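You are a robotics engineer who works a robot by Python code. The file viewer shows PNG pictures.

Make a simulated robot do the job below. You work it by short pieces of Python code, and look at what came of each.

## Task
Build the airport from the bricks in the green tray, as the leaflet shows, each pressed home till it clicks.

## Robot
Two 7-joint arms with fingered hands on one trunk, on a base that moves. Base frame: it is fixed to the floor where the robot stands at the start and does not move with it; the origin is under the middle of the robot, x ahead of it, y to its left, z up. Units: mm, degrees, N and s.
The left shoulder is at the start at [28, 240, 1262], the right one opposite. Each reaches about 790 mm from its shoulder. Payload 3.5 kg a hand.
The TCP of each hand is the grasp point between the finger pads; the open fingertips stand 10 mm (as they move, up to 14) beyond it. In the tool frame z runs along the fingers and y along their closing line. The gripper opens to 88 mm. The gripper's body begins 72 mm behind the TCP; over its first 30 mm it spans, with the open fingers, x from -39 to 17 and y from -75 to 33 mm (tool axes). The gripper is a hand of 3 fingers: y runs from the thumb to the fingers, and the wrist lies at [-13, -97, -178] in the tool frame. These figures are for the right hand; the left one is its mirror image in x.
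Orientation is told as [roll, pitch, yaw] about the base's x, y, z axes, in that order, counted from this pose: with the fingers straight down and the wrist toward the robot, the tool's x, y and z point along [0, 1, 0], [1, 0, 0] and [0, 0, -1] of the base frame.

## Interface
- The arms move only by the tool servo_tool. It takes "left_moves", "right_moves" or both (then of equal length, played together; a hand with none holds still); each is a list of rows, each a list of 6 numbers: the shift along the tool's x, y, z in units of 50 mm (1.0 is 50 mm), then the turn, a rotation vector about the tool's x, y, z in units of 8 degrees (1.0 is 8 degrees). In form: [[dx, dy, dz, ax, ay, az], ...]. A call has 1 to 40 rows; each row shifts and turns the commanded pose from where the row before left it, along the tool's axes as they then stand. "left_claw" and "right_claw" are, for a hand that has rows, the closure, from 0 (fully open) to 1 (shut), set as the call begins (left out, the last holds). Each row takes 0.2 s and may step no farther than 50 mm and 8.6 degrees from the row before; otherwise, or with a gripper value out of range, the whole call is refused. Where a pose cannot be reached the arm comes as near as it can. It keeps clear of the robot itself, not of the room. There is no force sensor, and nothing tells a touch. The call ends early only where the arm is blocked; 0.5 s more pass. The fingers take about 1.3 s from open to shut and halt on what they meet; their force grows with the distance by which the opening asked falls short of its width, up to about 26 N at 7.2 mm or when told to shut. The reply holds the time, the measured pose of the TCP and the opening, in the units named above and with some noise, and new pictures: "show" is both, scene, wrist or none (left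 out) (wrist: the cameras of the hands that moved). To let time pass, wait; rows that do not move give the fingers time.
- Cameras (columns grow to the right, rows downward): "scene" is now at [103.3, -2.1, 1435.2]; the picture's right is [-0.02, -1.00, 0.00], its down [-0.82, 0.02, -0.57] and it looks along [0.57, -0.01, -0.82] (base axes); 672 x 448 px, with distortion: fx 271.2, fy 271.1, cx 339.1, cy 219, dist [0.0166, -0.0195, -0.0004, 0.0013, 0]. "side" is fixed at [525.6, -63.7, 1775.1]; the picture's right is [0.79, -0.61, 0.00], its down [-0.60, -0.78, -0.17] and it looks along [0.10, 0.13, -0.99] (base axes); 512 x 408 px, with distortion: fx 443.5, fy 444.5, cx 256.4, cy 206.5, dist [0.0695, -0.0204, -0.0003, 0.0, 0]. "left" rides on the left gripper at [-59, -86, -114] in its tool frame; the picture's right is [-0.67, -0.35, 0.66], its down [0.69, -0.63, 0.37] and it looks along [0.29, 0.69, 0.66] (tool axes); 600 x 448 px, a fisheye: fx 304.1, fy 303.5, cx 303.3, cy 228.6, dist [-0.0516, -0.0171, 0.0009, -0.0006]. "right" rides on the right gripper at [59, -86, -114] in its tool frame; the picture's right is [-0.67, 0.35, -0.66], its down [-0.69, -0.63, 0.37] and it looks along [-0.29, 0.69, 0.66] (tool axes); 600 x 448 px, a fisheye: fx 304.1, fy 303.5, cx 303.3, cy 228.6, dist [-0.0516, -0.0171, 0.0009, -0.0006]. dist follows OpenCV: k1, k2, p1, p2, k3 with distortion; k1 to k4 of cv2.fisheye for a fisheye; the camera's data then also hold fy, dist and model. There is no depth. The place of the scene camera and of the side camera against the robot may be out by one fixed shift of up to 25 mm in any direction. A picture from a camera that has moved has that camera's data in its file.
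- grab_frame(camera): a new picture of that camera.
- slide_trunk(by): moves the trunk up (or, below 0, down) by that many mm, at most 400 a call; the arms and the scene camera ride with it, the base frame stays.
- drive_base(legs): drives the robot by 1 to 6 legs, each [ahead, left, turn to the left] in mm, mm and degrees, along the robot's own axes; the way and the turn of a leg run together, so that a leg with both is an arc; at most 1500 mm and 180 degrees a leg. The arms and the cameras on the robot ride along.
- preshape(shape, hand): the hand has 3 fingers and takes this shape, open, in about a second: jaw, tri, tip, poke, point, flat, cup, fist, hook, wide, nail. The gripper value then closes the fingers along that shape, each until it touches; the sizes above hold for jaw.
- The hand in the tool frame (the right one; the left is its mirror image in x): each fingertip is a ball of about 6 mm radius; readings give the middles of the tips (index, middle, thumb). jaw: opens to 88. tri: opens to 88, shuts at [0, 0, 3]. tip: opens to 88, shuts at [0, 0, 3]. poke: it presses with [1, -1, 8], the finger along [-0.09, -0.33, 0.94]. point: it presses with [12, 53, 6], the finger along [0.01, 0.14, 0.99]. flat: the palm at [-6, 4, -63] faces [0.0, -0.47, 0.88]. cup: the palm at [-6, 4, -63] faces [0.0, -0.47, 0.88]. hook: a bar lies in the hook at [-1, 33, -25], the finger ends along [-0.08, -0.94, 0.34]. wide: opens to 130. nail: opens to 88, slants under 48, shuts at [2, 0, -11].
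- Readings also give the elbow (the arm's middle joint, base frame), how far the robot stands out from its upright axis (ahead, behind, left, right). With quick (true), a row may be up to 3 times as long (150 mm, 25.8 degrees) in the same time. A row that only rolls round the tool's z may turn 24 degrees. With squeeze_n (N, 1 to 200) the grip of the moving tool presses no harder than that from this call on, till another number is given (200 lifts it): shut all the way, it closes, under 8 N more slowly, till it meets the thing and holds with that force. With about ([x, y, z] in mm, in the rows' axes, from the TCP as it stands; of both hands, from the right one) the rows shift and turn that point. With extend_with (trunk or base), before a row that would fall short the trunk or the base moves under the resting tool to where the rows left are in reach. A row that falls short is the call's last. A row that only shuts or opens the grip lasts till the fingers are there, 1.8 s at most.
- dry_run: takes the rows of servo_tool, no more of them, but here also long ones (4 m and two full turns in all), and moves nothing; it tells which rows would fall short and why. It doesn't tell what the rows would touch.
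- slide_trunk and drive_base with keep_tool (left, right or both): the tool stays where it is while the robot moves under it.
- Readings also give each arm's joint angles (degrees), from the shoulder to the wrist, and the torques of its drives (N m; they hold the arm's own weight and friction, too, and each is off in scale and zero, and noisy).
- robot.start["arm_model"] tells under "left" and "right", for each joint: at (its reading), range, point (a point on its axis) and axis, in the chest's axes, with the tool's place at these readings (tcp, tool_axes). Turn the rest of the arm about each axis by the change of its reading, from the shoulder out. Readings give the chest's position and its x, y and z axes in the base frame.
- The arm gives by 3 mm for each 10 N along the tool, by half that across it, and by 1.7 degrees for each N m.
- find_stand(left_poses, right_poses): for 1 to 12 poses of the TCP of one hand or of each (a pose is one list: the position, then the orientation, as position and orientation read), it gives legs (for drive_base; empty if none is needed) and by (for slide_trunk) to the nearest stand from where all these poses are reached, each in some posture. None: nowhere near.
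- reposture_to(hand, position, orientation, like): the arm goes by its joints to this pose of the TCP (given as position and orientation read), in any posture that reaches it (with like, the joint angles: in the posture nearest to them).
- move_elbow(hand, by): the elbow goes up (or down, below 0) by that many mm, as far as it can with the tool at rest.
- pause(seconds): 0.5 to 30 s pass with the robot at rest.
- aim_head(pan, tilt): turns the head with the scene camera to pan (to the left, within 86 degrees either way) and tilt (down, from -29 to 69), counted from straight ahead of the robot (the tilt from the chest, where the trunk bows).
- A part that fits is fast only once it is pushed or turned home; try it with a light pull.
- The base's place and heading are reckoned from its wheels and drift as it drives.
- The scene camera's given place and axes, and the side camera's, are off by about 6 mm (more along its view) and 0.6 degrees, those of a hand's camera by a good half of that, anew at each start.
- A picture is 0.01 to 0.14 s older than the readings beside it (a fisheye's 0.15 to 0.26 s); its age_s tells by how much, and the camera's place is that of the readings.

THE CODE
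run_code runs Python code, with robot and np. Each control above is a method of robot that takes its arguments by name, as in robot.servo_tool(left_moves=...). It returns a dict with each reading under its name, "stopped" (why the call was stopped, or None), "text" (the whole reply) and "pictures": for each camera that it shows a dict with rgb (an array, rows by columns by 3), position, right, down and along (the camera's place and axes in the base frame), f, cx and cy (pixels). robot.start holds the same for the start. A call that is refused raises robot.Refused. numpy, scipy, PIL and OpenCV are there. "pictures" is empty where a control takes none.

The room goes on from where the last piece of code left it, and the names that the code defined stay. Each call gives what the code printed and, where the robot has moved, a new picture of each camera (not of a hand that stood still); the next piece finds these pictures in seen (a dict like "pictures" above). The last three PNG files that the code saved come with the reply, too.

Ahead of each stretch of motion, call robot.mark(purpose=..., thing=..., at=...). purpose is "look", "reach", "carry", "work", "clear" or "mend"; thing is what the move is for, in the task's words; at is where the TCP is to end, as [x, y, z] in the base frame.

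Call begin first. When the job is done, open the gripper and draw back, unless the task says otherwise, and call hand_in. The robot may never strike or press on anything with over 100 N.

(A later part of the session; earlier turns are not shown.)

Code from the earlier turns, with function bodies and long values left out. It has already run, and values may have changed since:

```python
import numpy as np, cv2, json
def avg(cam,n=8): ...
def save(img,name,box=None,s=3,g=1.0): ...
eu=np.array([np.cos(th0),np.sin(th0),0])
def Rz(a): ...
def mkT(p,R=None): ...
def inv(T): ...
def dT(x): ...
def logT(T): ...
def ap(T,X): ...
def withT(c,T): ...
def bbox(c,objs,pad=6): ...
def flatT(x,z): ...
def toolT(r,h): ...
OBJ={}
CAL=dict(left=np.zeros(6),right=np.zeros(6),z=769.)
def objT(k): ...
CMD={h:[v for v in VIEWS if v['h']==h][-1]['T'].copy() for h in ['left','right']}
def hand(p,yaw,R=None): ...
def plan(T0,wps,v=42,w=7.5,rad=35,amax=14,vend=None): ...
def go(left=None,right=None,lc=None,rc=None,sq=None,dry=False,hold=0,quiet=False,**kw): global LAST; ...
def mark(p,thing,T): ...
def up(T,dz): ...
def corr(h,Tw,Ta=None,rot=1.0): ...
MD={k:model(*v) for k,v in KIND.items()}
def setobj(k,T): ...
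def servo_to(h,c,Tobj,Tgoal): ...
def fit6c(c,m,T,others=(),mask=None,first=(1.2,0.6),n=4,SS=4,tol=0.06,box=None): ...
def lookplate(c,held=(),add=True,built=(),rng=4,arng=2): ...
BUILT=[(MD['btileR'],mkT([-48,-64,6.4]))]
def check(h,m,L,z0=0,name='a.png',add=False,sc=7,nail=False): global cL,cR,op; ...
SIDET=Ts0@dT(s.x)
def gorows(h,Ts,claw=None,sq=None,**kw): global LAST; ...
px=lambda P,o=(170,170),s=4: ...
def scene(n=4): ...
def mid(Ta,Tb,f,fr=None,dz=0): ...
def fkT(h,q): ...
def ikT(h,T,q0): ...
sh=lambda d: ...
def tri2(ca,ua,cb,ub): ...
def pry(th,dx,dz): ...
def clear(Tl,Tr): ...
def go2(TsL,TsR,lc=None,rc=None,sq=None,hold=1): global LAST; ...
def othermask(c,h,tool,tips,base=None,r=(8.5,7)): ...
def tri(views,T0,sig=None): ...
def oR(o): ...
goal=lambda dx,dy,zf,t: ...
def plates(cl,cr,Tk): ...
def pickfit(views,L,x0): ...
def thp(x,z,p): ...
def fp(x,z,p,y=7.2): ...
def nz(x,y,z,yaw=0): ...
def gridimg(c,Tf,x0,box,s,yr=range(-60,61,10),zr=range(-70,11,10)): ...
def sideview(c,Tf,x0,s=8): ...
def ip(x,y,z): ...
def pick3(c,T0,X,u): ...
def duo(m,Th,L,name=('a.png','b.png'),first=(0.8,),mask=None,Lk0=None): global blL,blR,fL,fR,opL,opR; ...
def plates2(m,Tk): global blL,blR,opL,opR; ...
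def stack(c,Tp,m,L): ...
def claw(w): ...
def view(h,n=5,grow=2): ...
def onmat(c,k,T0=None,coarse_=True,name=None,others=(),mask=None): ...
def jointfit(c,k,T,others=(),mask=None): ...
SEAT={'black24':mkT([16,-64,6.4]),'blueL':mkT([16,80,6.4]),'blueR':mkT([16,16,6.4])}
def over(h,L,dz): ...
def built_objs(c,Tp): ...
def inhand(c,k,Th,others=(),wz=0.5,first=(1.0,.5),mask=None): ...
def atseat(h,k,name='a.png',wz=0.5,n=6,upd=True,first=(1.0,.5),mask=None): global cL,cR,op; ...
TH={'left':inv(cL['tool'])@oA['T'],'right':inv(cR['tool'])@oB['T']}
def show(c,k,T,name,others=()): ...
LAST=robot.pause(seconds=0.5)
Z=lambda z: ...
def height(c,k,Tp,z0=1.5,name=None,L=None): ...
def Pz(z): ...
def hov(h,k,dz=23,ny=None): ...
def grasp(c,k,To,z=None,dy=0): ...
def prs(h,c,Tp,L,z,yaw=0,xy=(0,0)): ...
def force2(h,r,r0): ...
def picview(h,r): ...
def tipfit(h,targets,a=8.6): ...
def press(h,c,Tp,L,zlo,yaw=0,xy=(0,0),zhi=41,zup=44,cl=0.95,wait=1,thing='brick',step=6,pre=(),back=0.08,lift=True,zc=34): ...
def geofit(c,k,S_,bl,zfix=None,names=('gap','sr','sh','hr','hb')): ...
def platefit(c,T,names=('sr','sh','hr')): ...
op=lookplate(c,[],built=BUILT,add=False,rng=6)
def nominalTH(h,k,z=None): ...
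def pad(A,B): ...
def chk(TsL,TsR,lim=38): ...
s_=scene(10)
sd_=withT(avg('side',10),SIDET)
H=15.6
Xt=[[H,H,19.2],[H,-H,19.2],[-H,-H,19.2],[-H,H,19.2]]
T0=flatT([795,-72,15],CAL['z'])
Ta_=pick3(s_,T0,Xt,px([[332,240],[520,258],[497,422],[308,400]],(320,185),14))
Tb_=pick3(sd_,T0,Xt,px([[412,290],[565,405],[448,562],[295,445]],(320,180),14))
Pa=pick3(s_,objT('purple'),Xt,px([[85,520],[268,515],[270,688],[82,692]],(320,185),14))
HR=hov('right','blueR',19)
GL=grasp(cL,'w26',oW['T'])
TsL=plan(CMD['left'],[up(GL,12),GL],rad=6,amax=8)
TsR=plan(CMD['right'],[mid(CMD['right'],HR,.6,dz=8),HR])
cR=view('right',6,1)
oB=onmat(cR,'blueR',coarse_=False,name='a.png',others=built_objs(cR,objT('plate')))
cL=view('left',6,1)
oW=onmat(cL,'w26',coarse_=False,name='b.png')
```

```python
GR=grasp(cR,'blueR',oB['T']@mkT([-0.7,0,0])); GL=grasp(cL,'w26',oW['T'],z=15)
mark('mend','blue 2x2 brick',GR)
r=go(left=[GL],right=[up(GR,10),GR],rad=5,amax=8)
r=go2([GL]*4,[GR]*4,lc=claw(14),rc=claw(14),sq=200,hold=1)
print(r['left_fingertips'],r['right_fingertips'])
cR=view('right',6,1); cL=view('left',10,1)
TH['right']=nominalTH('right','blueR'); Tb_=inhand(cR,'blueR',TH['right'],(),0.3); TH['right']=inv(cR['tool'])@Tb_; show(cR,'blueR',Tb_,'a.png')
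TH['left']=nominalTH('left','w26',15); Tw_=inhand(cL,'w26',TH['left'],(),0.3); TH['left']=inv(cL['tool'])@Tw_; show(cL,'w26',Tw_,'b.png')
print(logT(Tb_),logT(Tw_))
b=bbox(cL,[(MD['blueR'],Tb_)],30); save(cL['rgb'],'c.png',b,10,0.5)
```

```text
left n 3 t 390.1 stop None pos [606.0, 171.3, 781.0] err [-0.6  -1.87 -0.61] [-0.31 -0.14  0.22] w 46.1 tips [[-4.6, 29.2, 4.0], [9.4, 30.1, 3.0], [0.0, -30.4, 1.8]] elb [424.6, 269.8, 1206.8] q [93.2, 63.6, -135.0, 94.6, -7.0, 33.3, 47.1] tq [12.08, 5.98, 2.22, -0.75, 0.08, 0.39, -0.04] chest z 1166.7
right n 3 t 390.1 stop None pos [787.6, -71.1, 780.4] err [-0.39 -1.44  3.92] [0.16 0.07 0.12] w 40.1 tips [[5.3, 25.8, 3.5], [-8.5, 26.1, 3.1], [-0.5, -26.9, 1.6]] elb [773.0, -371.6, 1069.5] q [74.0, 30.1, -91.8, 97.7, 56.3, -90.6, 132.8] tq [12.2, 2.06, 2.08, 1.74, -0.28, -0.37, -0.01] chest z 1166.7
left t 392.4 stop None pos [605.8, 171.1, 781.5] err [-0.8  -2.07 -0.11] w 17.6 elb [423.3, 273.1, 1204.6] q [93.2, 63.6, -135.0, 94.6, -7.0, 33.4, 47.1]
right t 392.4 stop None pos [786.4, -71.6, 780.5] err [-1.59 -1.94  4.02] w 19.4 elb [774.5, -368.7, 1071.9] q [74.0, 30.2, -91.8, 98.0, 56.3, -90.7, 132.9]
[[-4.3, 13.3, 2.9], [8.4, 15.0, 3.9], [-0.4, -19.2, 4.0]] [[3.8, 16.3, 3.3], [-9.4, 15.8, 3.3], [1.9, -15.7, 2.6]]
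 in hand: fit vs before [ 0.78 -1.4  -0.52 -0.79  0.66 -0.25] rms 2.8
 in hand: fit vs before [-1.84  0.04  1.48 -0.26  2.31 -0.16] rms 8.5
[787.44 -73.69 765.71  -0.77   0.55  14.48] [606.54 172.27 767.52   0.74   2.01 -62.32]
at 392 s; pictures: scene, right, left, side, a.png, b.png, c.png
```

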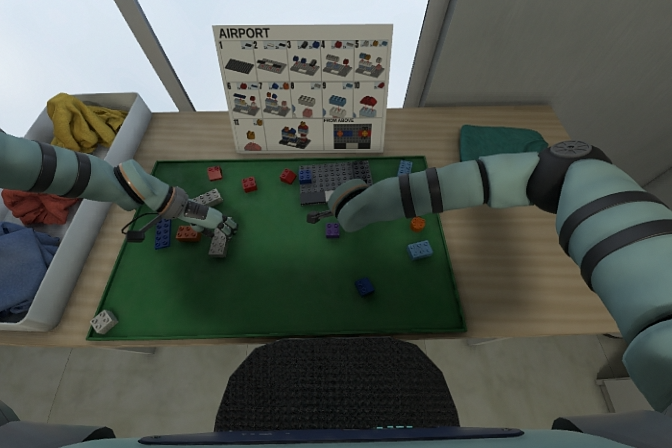

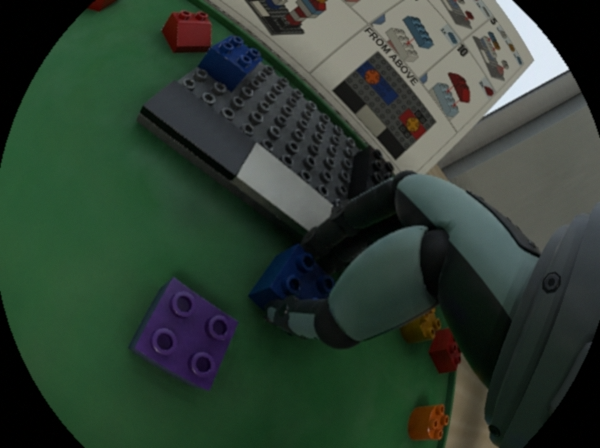

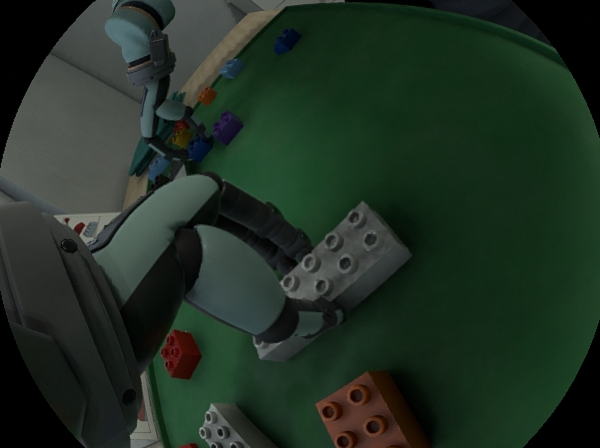

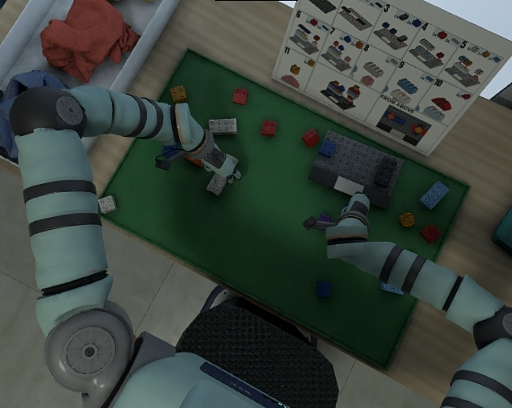

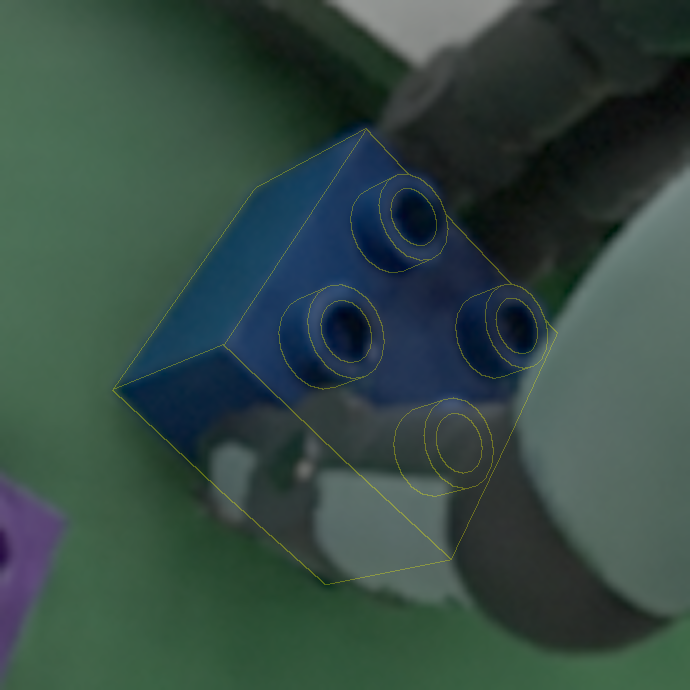

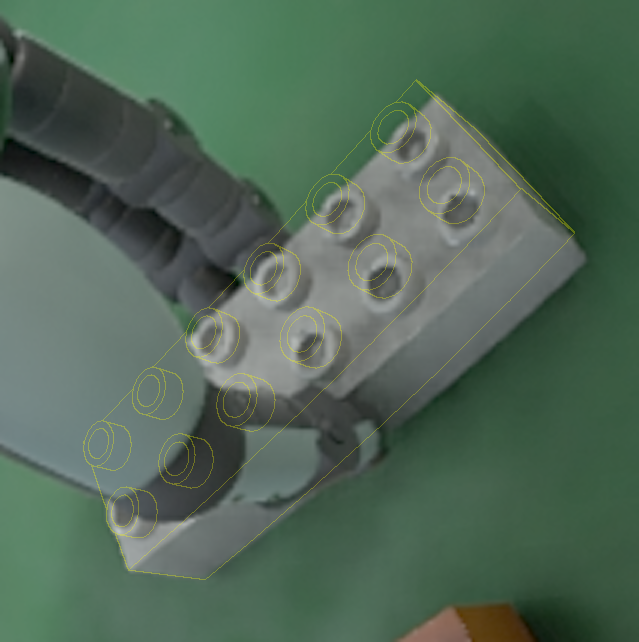

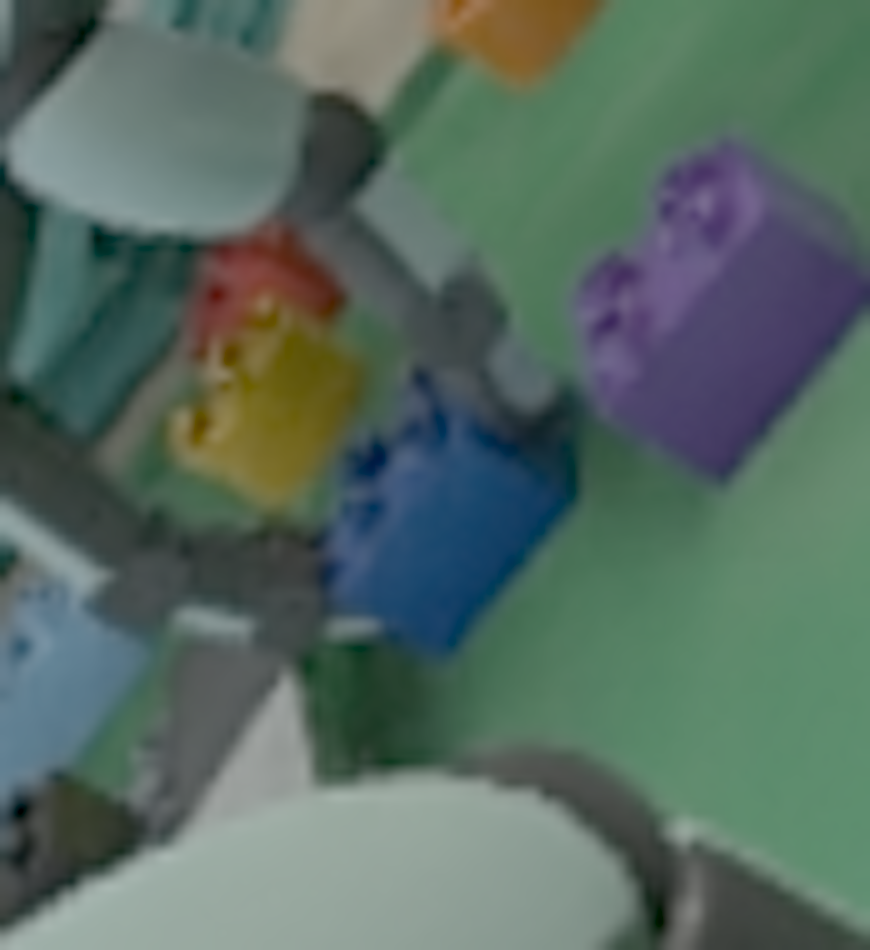

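```python
TH['left']=nominalTH('left','w26',15)
best=min((fit6c(cL,MD['w26'],cL['tool']@TH['left']@dT([-2,0,0,0,0,a_]),first=(2,1,.5)) for a_ in (-7,7)),key=lambda o:o['rms'])
print(logT(inv(cL['tool']@TH['left'])@best['T']),best['rms']); TH['left']=inv(cL['tool'])@best['T']
U=up(CMD['right'],24)
mark('carry','blue 2x2 brick',over('right',SEAT['blueR'],8))
r=go(right=[U],v=16,amax=8,hold=1)
cR=view('right',3,1); Tb_=inhand(cR,'blueR',TH['right'],(),0.5); d_=logT(inv(cR['tool']@TH['right'])@Tb_); TH['right']=inv(cR['tool'])@Tb_
show(cR,'blueR',Tb_,'b.png')
if abs(d_[2])<2 and np.abs(d_[3:]).max()<6:
    HR=corr('right',over('right',SEAT['blueR'],8.5),Ta=cR['tool'])
    r=go(right=[up(HR,9),HR],v=28,amax=9,rad=8,hold=2)
    c,T,S_=atseat('right','blueR')
```

```text
[-3.07  0.63  0.03  0.07  0.68 -3.42] 3.6168504969211703
right n 4 t 393.7 stop None pos [787.8, -70.8, 804.6] err [-0.19 -1.14  4.12] [ 0.19 -0.03  0.12] w 19.3 tips [[3.8, 16.3, 3.3], [-9.4, 15.8, 3.3], [1.8, -15.9, 2.1]] elb [780.7, -373.2, 1084.1] q [75.9, 31.9, -90.1, 101.0, 59.8, -93.4, 133.1] tq [12.62, 1.81, 2.12, 1.49, -0.25, -0.4, -0.01] chest z 1166.7
 in hand: fit vs before [ 0.32 -0.18 -0.65  1.25  0.69  1.17] rms 3.1
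right n 10 t 396.2 stop None pos [866.5, 19.0, 795.9] err [-0.71 -2.29  4.32] [-0.01  0.04 -0.16] w 18.2 tips [[6.3, 16.4, 2.9], [-9.4, 15.8, 3.3], [1.8, -15.9, 2.1]] elb [757.6, -308.2, 1087.2] q [79.4, 19.7, -88.5, 67.3, 56.9, -63.5, 95.8] tq [14.5, 2.75, 1.83, 0.64, -0.19, -0.18, -0.02] chest z 1167.1
 plate search [ 0.5  -0.5   0.25] [863.06  -4.78 766.71   0.03   0.07  29.62] rms 3.35
 in hand: fit vs before [-0.5   0.2   0.74 -1.21 -0.32  0.97] rms 2.7
 rel seat [-0.69  1.19  8.15 -1.4  -0.28  0.64] | by hold [-0.47  1.18  7.78 -0.19  0.04 -0.33]
at 396 s; pictures: scene, right, side, b.png, a.png
```

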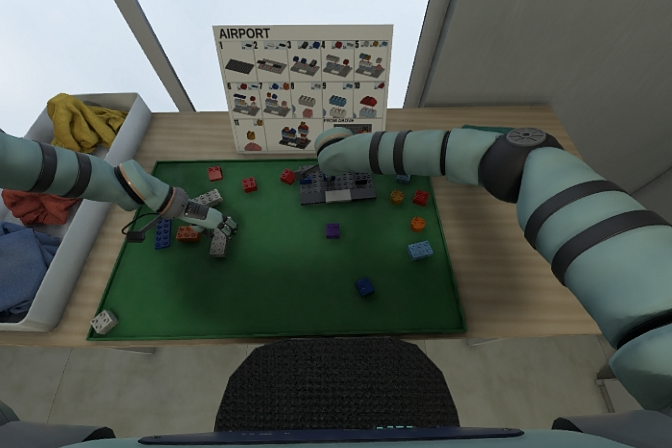

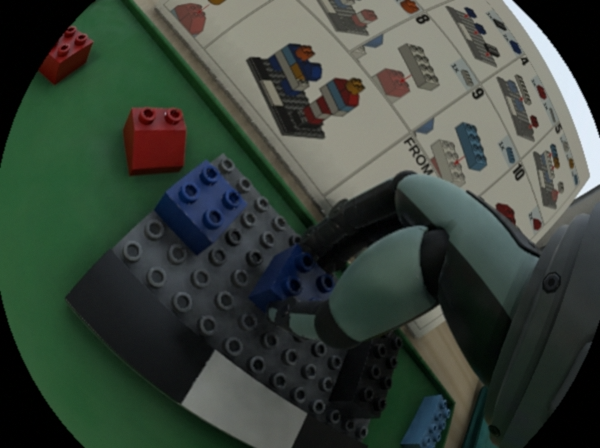

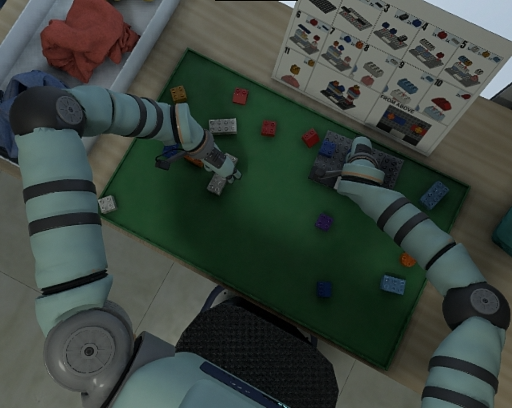

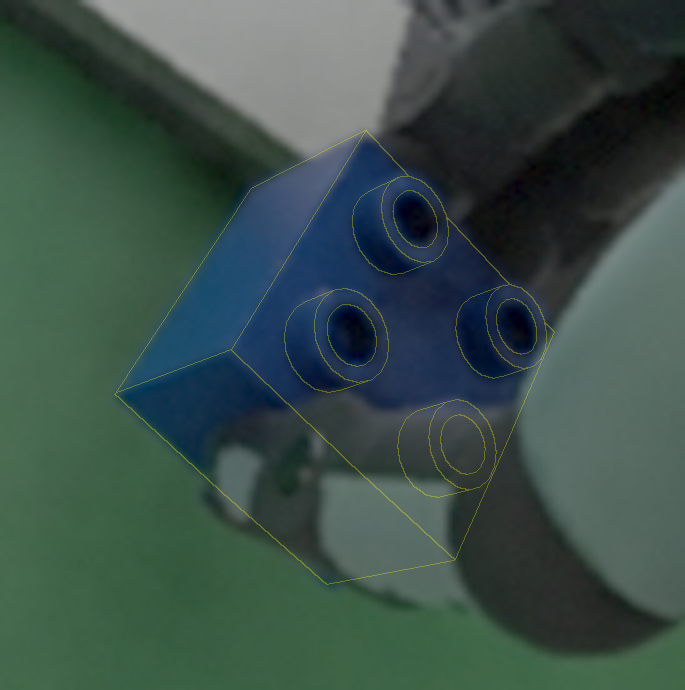

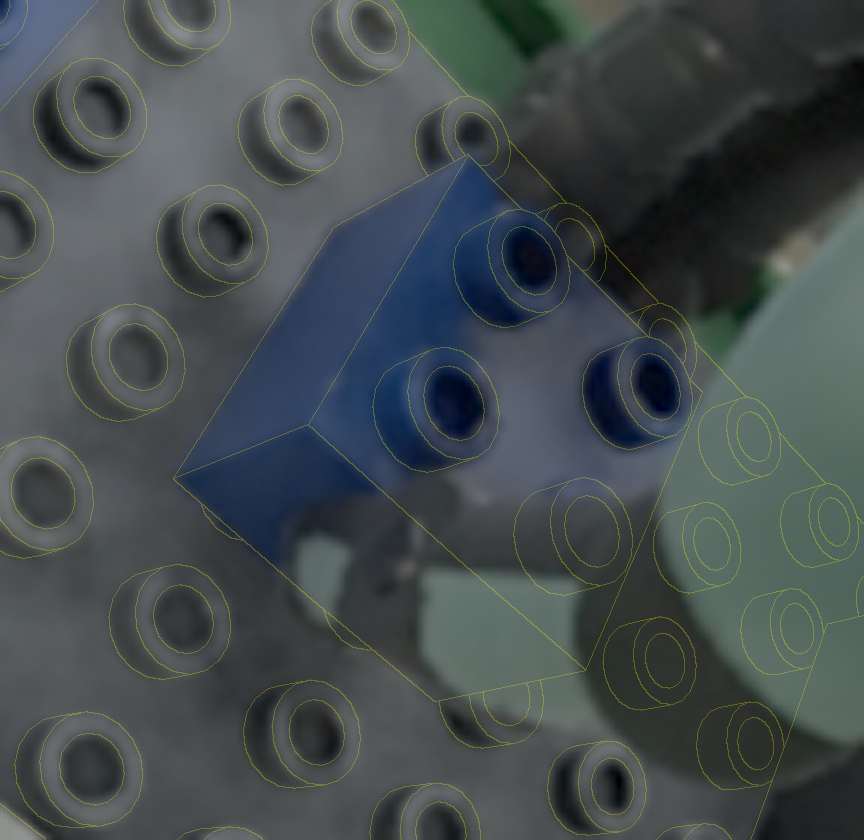

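```python
setobj('plate',op['T'])
A1=servo_to('right',c,T,S_@mkT([0,0,5.7]))
mark('carry','blue 2x2 brick',A1)
r=gorows('right',[mid(CMD['right'],A1,.6),A1,A1])
c,T,S_=atseat('right','blueR')
```

```text
right t 397.3 stop None pos [868.1, 19.0, 791.6] err [-0.55 -1.34  2.41] w 18.0 tips [[6.0, 14.9, 3.1], [-9.4, 15.8, 3.3], [-0.6, -16.7, 2.8]] tq [14.69, 2.6, 1.86, 0.36, -0.16, -0.11, -0.04]
 plate search [ 0.    0.5  -0.25] [862.66  -4.35 766.14   0.     0.07  29.6 ] rms 3.48
 in hand: fit vs before [-0.47  0.26 -0.31  0.98 -0.14  1.76] rms 2.9
 rel seat [ 0.48  0.37  4.61  1.03 -0.44  1.91] | by hold [ 1.06  0.04  4.77  0.05 -0.31  0.15]
at 397 s; pictures: scene, right, side, a.png
```

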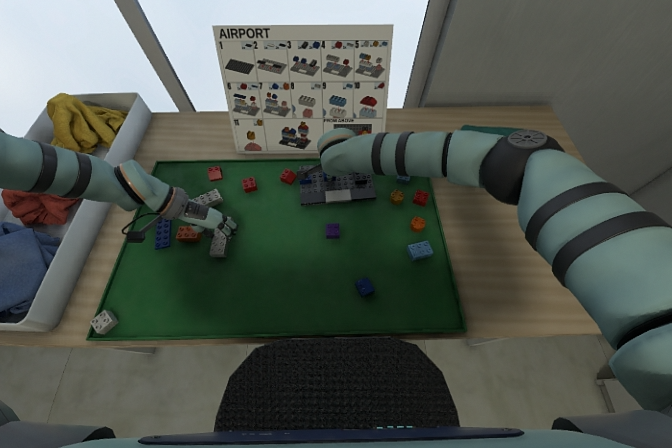

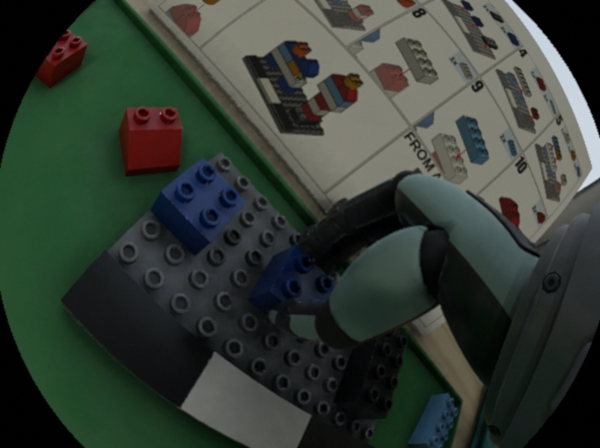

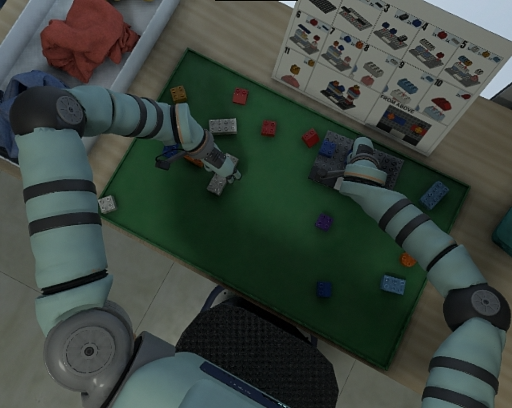

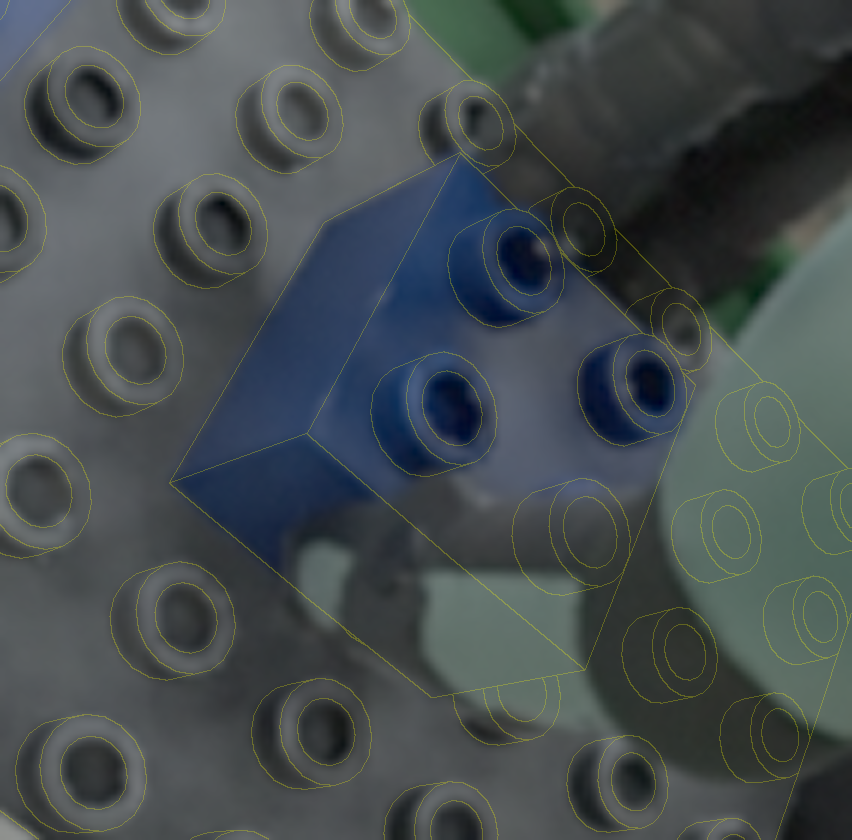

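```python
def setdown(h,k,c,T,S_,thing,pyaw=0,pxy=(0,0),zc=0.3,wopen=40,dyaw=0,zup=44,name='a.png',z1=4.4):
    """push the held part lightly on its studs, let go, rise to pressing height, look"""
    global op,cL,cR
    A1=servo_to(h,c,T,S_@mkT([0,0,z1],Rz(dyaw))); A2=servo_to(h,c,T,S_@mkT([0,0,zc],Rz(dyaw))); rh=LAST
    A3=up(A2,3); A4=prs(h,c,op['T'],SEAT[k],zup,pyaw,pxy); Ts2=[A3,A3,A3]+plan(A3,[up(A3,14),A4],rad=6)+[A4]*2
    mark('carry',thing,A2)
    ra=gorows(h,[A1,mid(A1,A2,.5),A2,A2])
    mark('clear',thing,A4)
    rb=gorows(h,Ts2,claw=claw(wopen))
    print(' set force',force2(h,ra,rh)[0].round(1))
    return check(h,k,2.3,name)
def check(h,k,z0=0.3,name='a.png',free=True,rng=4):
    global op,cL,cR
    c=view(h,8,1); S_=objT('plate')@SEAT[k]
    op=lookplate(c,[(MD[k],S_@mkT([0,0,z0]))],built=BUILT,add=False,rng=rng); S_=op['T']@SEAT[k]
    if op['rms']<6.5: setobj('plate',op['T'])
    if free:
        o6=fit6c(c,MD[k],S_@mkT([0,0,z0]),others=built_objs(c,op['T']),first=(1.0,.5)); print(' free fit',logT(inv(S_)@o6['T']),round(o6['rms'],2))
    o=height(c,k,op['T'],z0,name)
    if h=='left': cL=c
    else: cR=c
    return c,o
xR,_=tipfit('right',[[8,8],[8,-8],[-8,8]],9.6); xL,_=tipfit('left',[[8,-8],[8,8],[-8,-8]],9.6); print(xR,xL)
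c,o=setdown('right','blueR',c,T,S_,'blue 2x2 brick',xR[2],xR[:2],dyaw=-0.5)
```

```text
[  0.54   4.47 -14.1 ] [ 0.54 -4.47 14.1 ]
right t 398.6 stop None pos [868.0, 20.4, 788.9] err [-0.47  0.3   4.05] w 18.5 tips [[6.0, 14.9, 3.1], [-9.4, 15.8, 3.3], [0.7, -17.4, 1.8]] tq [12.69, 1.99, 1.15, 0.93, 0.3, -0.19, -0.03]
right t 401.1 stop None pos [865.7, 21.6, 817.5] err [-1.83 -0.53  3.91] w 37.9 tips [[6.4, 25.7, 3.8], [-9.0, 25.8, 3.8], [1.1, -26.9, 3.3]] tq [14.77, 2.63, 1.78, 0.45, -0.25, -0.24, -0.02]
 set force [2.8 0.6 1.4]
 plate search [-1.5  -0.5   0.25] [861.01  -5.92 766.78   0.12   0.02  29.49] rms 3.36
 free fit [ 0.41 -0.65  1.98 -0.13  2.09  0.18] 3.07
 on seat [-0.01 -0.02  2.84  0.16  2.    0.1 ] rms 3.13
at 401 s; pictures: scene, right, side, a.png
```

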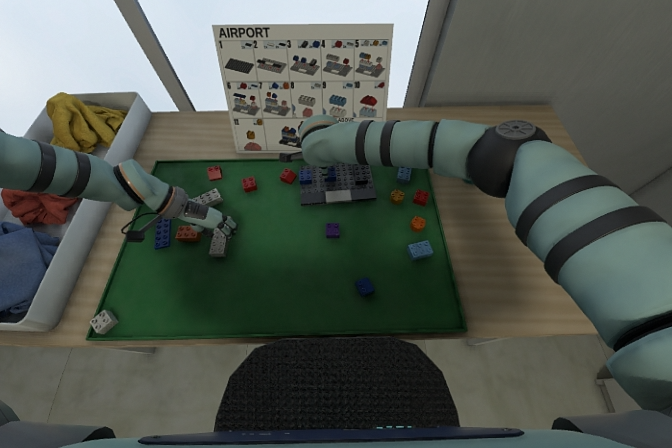

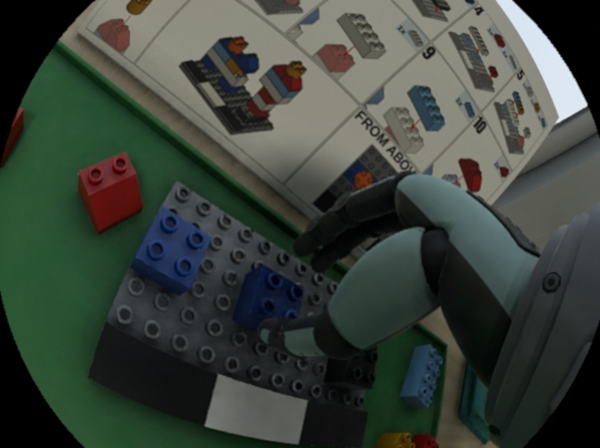

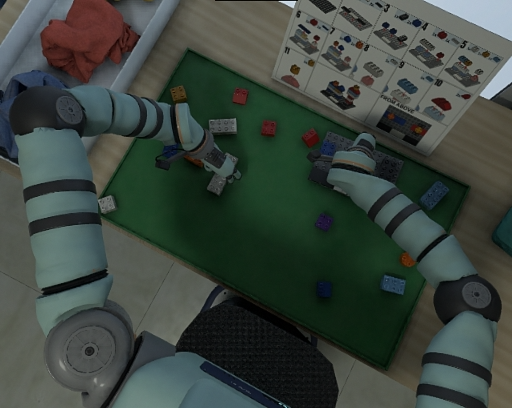

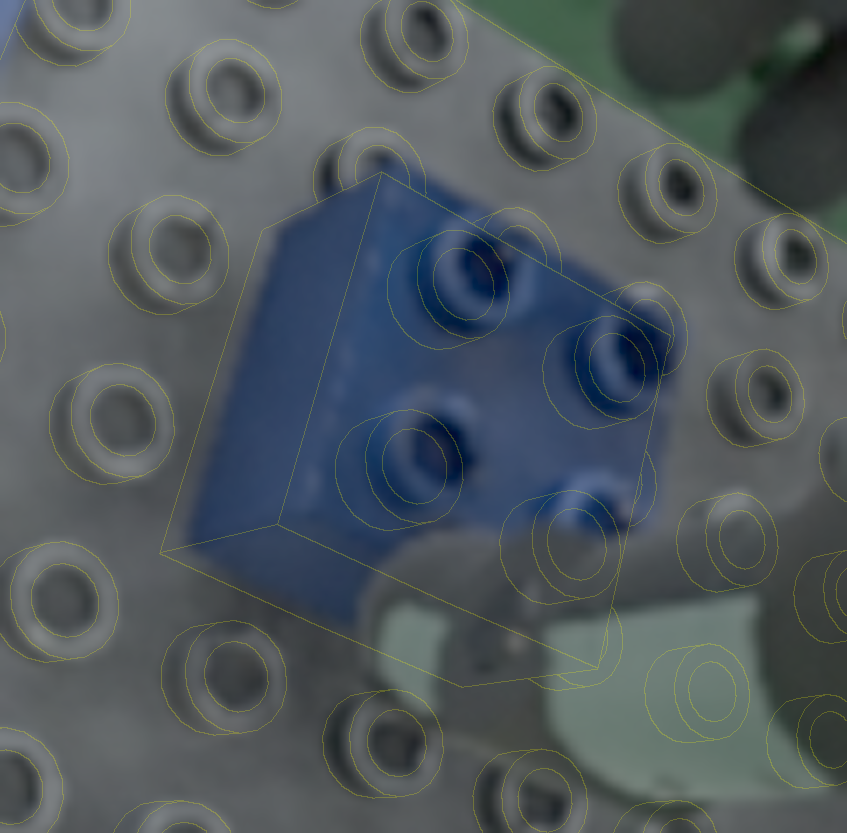

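```python
r0,r1=press('right',cR,op['T'],SEAT['blueR'],15,xR[2],xR[:2],cl=0.92,back=0,thing='blue 2x2 brick')
c,o=check('right','blueR',0.3,rng=6)
height(c,'blueL',op['T'],0.3)
save(r0['pictures']['right']['rgb'],'b.png',[190,200,370,380],5,0.5)
```

```text
right t 403.2 stop None pos [865.4, 20.6, 796.6] err [-1.24  0.04 11.97] w 6.2 tips [[5.3, 3.1, 1.6], [-8.9, 7.4, 1.6], [0.0, -10.8, 2.8]] tq [2.94, 2.35, -2.26, -1.4, 1.49, 0.05, -0.15]
right t 404.9 stop None pos [864.1, 20.8, 817.0] err [-2.54  0.24  3.37] w 6.2 tips [[5.5, 9.5, 2.0], [-8.6, 9.8, 4.9], [0.0, -10.8, 2.8]] tq [14.55, 2.15, 1.8, 0.22, -0.22, -0.21, -0.07]
 press force [-2.1  0.8 20.9] TCP over seat [ 0.9  5.  23.4]
 plate search [-6.    5.   -1.75] [857.8   -5.63 760.11  -1.03  -0.84  28.85] rms 7.85
 free fit [-0.67  4.07  6.52  2.18 -6.87  0.4 ] 7.56
 on seat [ 0.    0.    1.69 -1.96 -4.44 -0.06] rms 8.08
 on seat [ 0.   -0.   -4.74  8.93  4.23 -0.08] rms 6.43
at 405 s; pictures: scene, right, side, a.png, b.png
```

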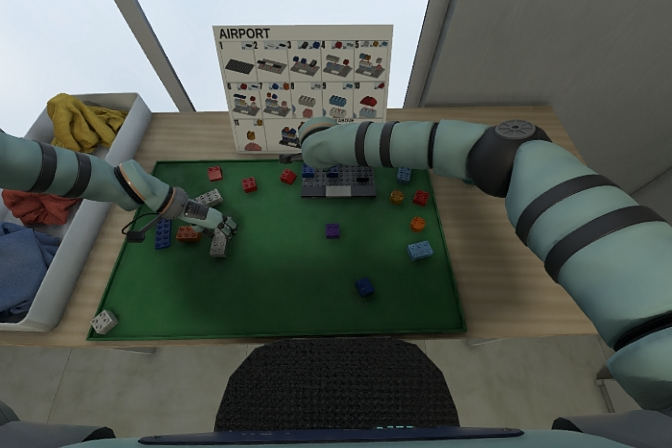

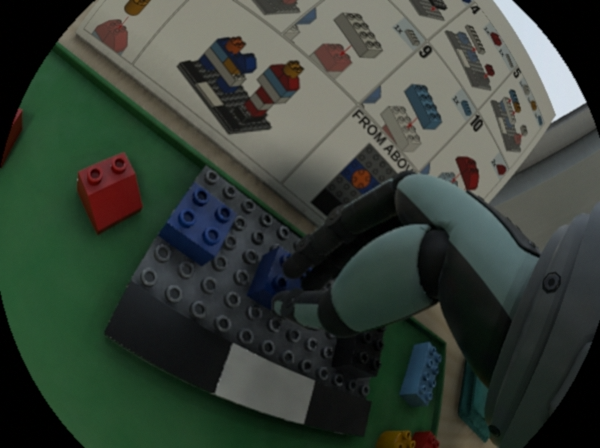

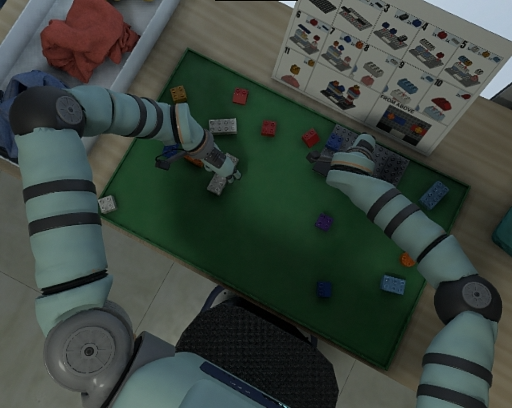

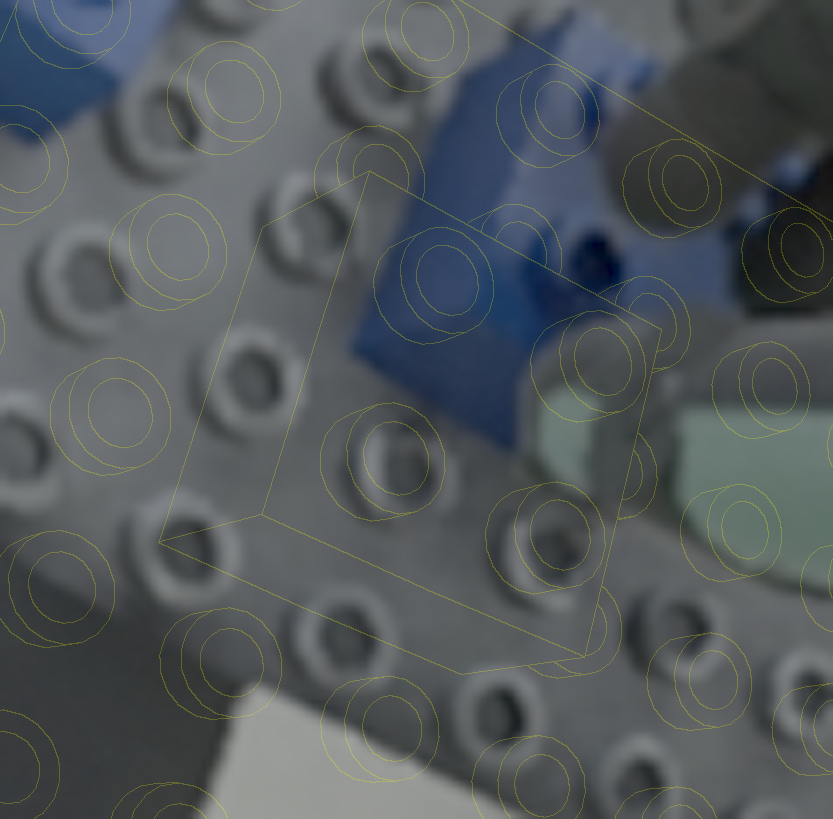

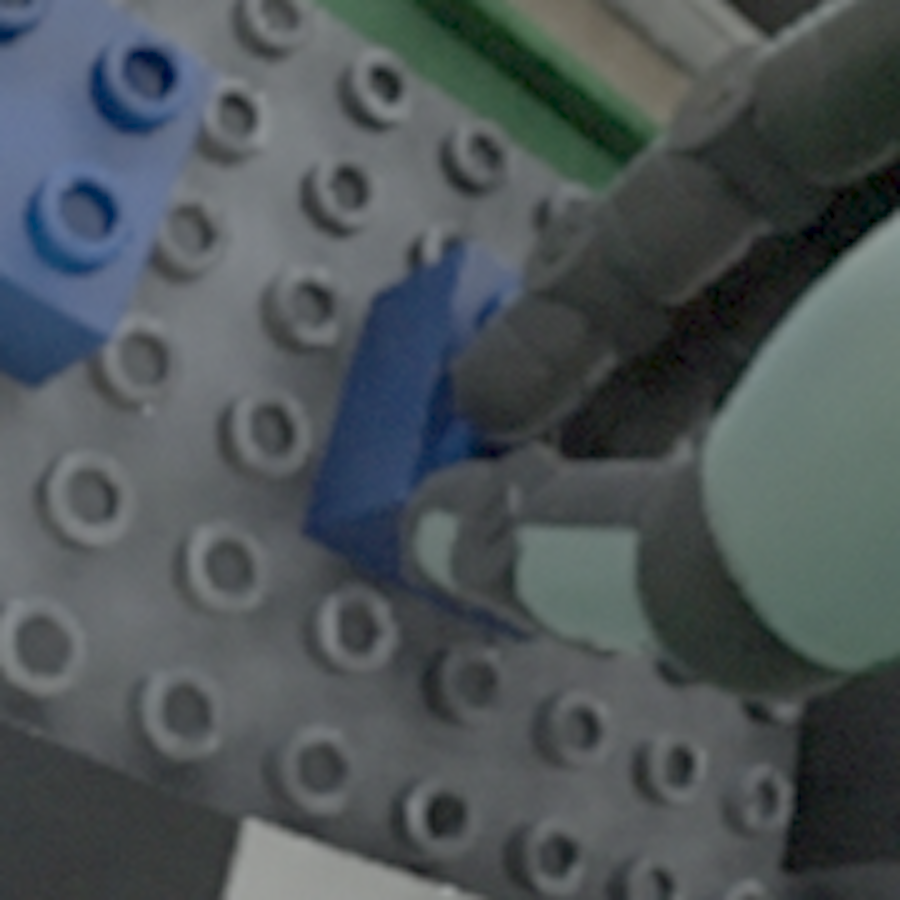

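```python
c=view('right',8,1); cR=c
Pold=flatT([861.01,-5.92,29.49],CAL['z'])
# corners picked in the picture: front-left bottom/top of the left tile, white tile corners
X=[[-64,96,12.8],[-63.5,31.5,12.8],[-63.5,-31.5,12.8],[-32.5,31.5,12.8],[-32.5,-31.5,12.8],[64,96,6.4]]
u=np.array([[106,331],[215,396],[306,419],[232,344],[315,382],[207,165.5]],float)
Tn=pick3(c,Pold,X,u); setobj('plate',Tn)
c,o=check('right','blueR',0.3,rng=4)
height(c,'blueL',op['T'],0.3); print(OBJ['plate'], 'u of rear corners',[eu@ap(objT('plate'),p)[:len(eu)] for p in ([64,96,0],[64,-96,0])])
```

```text
pick [15.67 -7.5  -5.4 ] [-1.3  2.2  1.1 -3.2 -2.5  3.8  2.2 -0.9  0.1 -1.5  0.1 -0.4]
 plate search [-0.5   1.   -0.25] [877.58  -3.92 766.28   0.01   0.01  24.2 ] rms 4.11
 free fit [ 0.63 -0.67 -0.12 -1.4  -0.97  0.31] 2.99
 on seat [-0.   -0.01  0.84 -1.02 -1.03  0.07] rms 3.21
 on seat [ 0.    0.01  0.39 -0.2  -0.57  0.22] rms 3.41
[877.58  -3.92  24.2 ] u of rear corners [np.float64(860.9726417966663), np.float64(859.6232514129407)]
at 405 s; pictures: a.png
```

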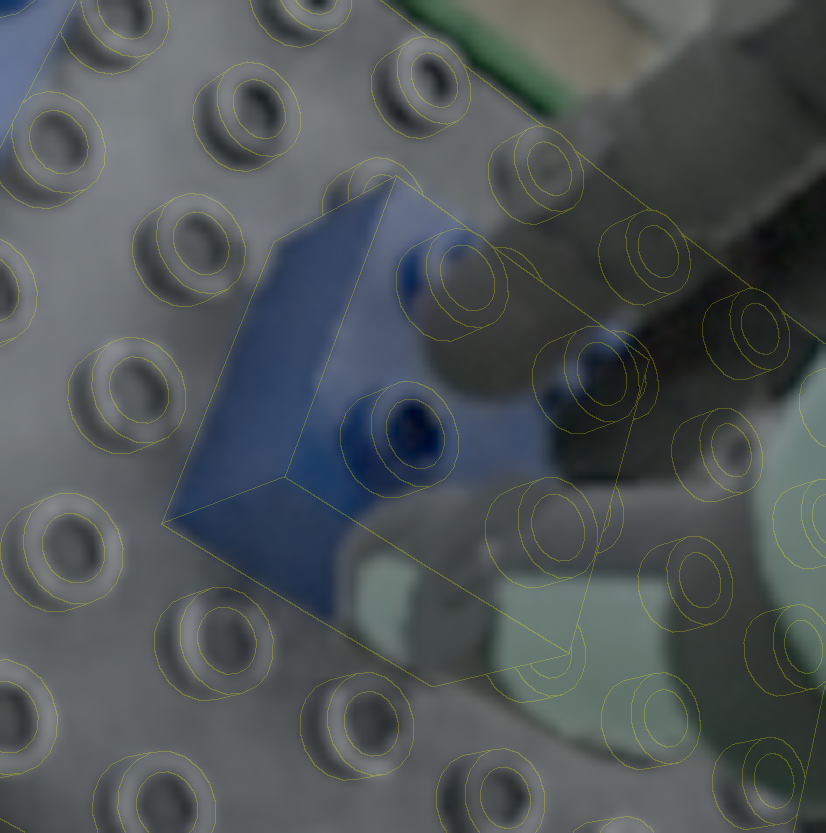

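```python
def thumbT(h,c,Tp,L,z,yaw,xy=(0,0),w=20):
    return corr(h,Tp@mkT(L[:3,3])@hand([xy[0],xy[1],z],yaw)@mkT([0,w/2+7.3,0]),Ta=c['tool'])
def tpress(h,c,Tp,L,zlo,yaw=0,xy=(0,0),w=20,zhi=40,zup=44,thing='brick',step=7,pre=(),zc=29,wait=2,after=None):
    """press with the thumb in the nest between four studs, then lift off"""
    B1=thumbT(h,c,Tp,L,zhi,yaw,xy,w); Bc=up(B1,zc-zhi); B2=up(B1,zlo-zhi); B3=up(B1,zup-zhi)
    Ts=plan(CMD[h],list(pre)+[B1]); Ts+=[B1]*max(0,wait-len(Ts))
    mark('work',thing,B2)
    r0=gorows(h,Ts+plan(B1,[B2],v=step,amax=step),claw=claw(w),sq=200,show='wrist')
    r1=gorows(h,plan(B2,[B3]+([] if after is None else list(after)),v=16,amax=10,rad=4)+[B3 if after is None else after[-1]]*2)
    F,res=force2(h,r0,r1); print(' press force',F.round(1),'thumb over seat',(ap(inv(Tp@mkT(L[:3,3]))@toolT(r0,h),np.array(r0[h+'_fingertips'][2]))).round(1)); return r0,r1
r0,r1=tpress('right',cR,op['T'],SEAT['blueR'],11,-9,thing='blue 2x2 brick')
c,o=check('right','blueR',0.3,rng=6)
height(c,'blueL',op['T'],0.3)
save(r0['pictures']['right']['rgb'],'b.png',[190,200,370,380],5,0.5)
```

```text
right t 407.0 stop None pos [901.2, 22.1, 799.1] err [-2.89  0.12 18.91] w 24.0 tips [[5.4, 16.0, 2.6], [-9.0, 16.0, 3.3], [-3.0, -15.8, 1.4]] tq [-3.15, 0.42, -3.62, -0.52, 1.83, -0.13, -0.21]
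right t 408.7 stop None pos [904.2, 20.1, 816.7] err [ 0.11 -1.88  3.51] w 21.6 tips [[5.4, 16.0, 2.6], [-9.0, 16.0, 3.3], [0.2, -17.1, 2.0]] tq [14.91, 2.25, 1.41, 0.02, -0.21, -0.15, -0.06]
 press force [-1.9  0.2 30.4] thumb over seat [ 0.1 -2.4 25.1]
 plate search [ 1.   -0.5   0.25] [878.54  -4.03 766.3   -0.08  -0.19  24.36] rms 3.81
 free fit [ 0.09 -0.28 -0.   -0.72 -0.26 -0.27] 2.56
 on seat [-0.   -0.02  0.22 -0.27 -0.25 -0.13] rms 2.64
 on seat [-0.    0.02  0.29  0.24 -0.03  0.16] rms 2.99
at 409 s; pictures: scene, right, side, a.png, b.png
```

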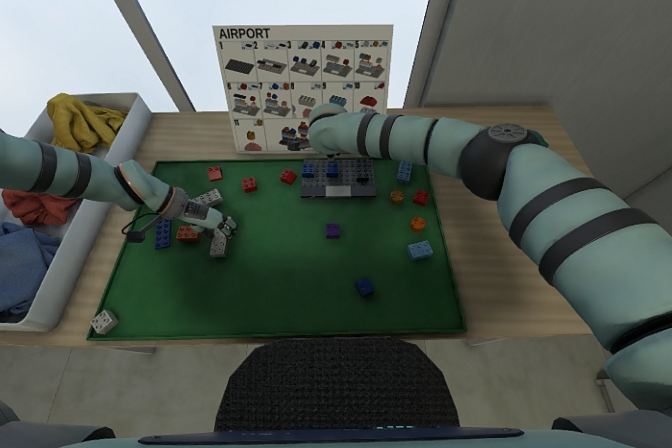

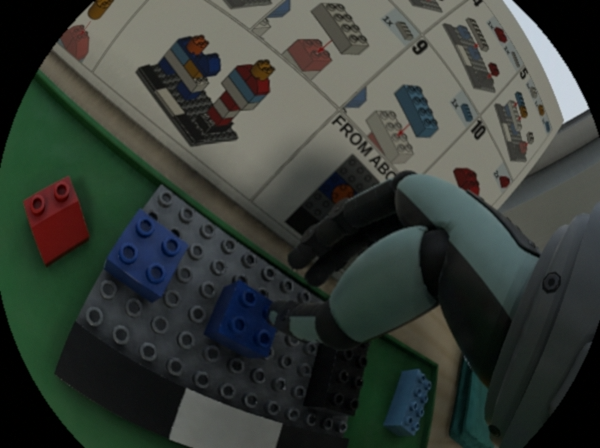

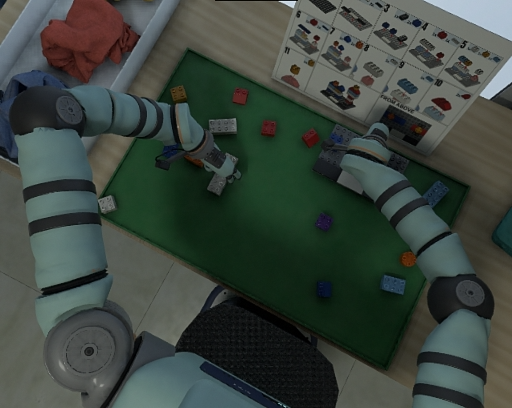

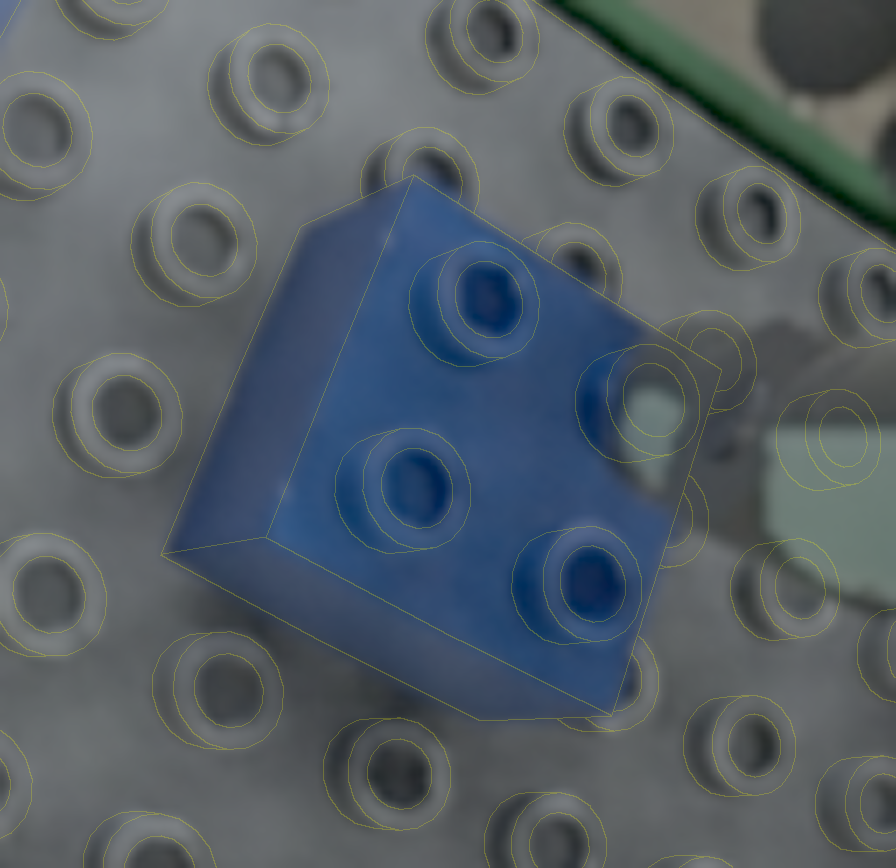

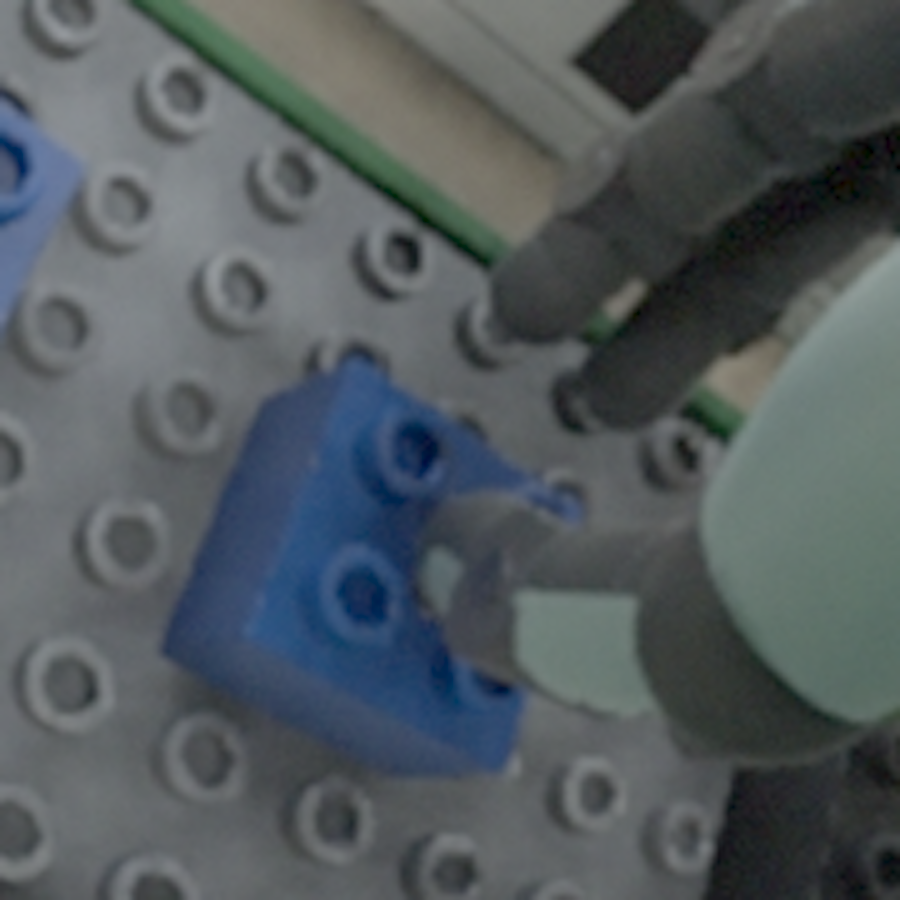

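```python
BUILT.append((MD['blueR'],SEAT['blueR']))
SEAT.update(w26=mkT([16,48,25.6]),redB=mkT([16,-64,25.6]),w22=mkT([16,-64,44.8]),lb23=mkT([16,72,44.8]),yel22=mkT([16,32,44.8]),redA=mkT([16,-64,64.0]),blueplate=mkT([16,48,64.0]),
  bslope=mkT([16,16,70.4]),oround=mkT([16,64,70.4]),w24=mkT([16,-64,83.2]),lb24=mkT([16,-64,102.4]),slopeA=mkT([16,-80,121.6]),slopeB=mkT([16,-48,121.6],Rz(180)),yround=mkT([16,-64,140.8]))
HR=hov('right','redB',21)
TsR=plan(CMD['right'],[mid(CMD['right'],HR,.25,dz=10),mid(CMD['right'],HR,.8,dz=14),HR])
TsL=[CMD['left']]*2+plan(CMD['left'],[up(CMD['left'],30)],v=14,amax=7)
assert chk(TsL,TsR)
mark('reach','red 2x2 brick',HR)
r=go2(TsL,TsR,rc=claw(44),hold=2)
cL=view('left',4,1); Tw_=inhand(cL,'w26',TH['left'],(),0.5); d_=logT(inv(cL['tool']@TH['left'])@Tw_); TH['left']=inv(cL['tool'])@Tw_; show(cL,'w26',Tw_,'b.png')
cR=view('right',6,1); oB=onmat(cR,'redB',name='a.png')
```

```text
clear [169. 182. 204. 229. 258. 288. 316. 331. 337.]
['every row is in reach', 'left fingertips at the last pose, as now bent (base frame): [[606.0, 156.0, 807.0], [620.0, 162.0, 807.0], [597.0, 188.0, 808.0]]', 'right fingertips at the last pose, as now bent (base frame): [[915.0, -217.0, 801.0], [917.0, -231.0, 801.0], [883.0, -225.0, 802.0]]']
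left minz [ 6.  6. 11. 21. 32. 36. 36. 36. 36.]
right minz [39. 42. 44. 44. 44. 42. 36. 29. 26.]
left t 412.0 stop None pos [606.8, 171.5, 812.1] err [ 0.2  -1.67  0.49] w 15.5 elb [408.2, 277.8, 1223.5] q [96.6, 68.2, -133.4, 98.5, -16.2, 34.7, 55.5]
right t 412.0 stop None pos [899.7, -224.7, 805.4] err [-0.9  -3.08  3.84] w 43.0 elb [783.3, -498.3, 1114.3] q [70.8, 56.6, -88.9, 104.8, 56.1, -81.0, 127.0]
 in hand: fit vs before [-0.17  1.39  0.13  0.15  0.49  0.22] rms 3.3
  redB moved [-1.16 -0.35 -0.17] rms 3.4 tips rel part [ 28.2   6.4  36.2  29.1  -7.6  36.3 -28.9  -3.1  37.3]
at 412 s; pictures: scene, right, left, side, b.png, a.png
```

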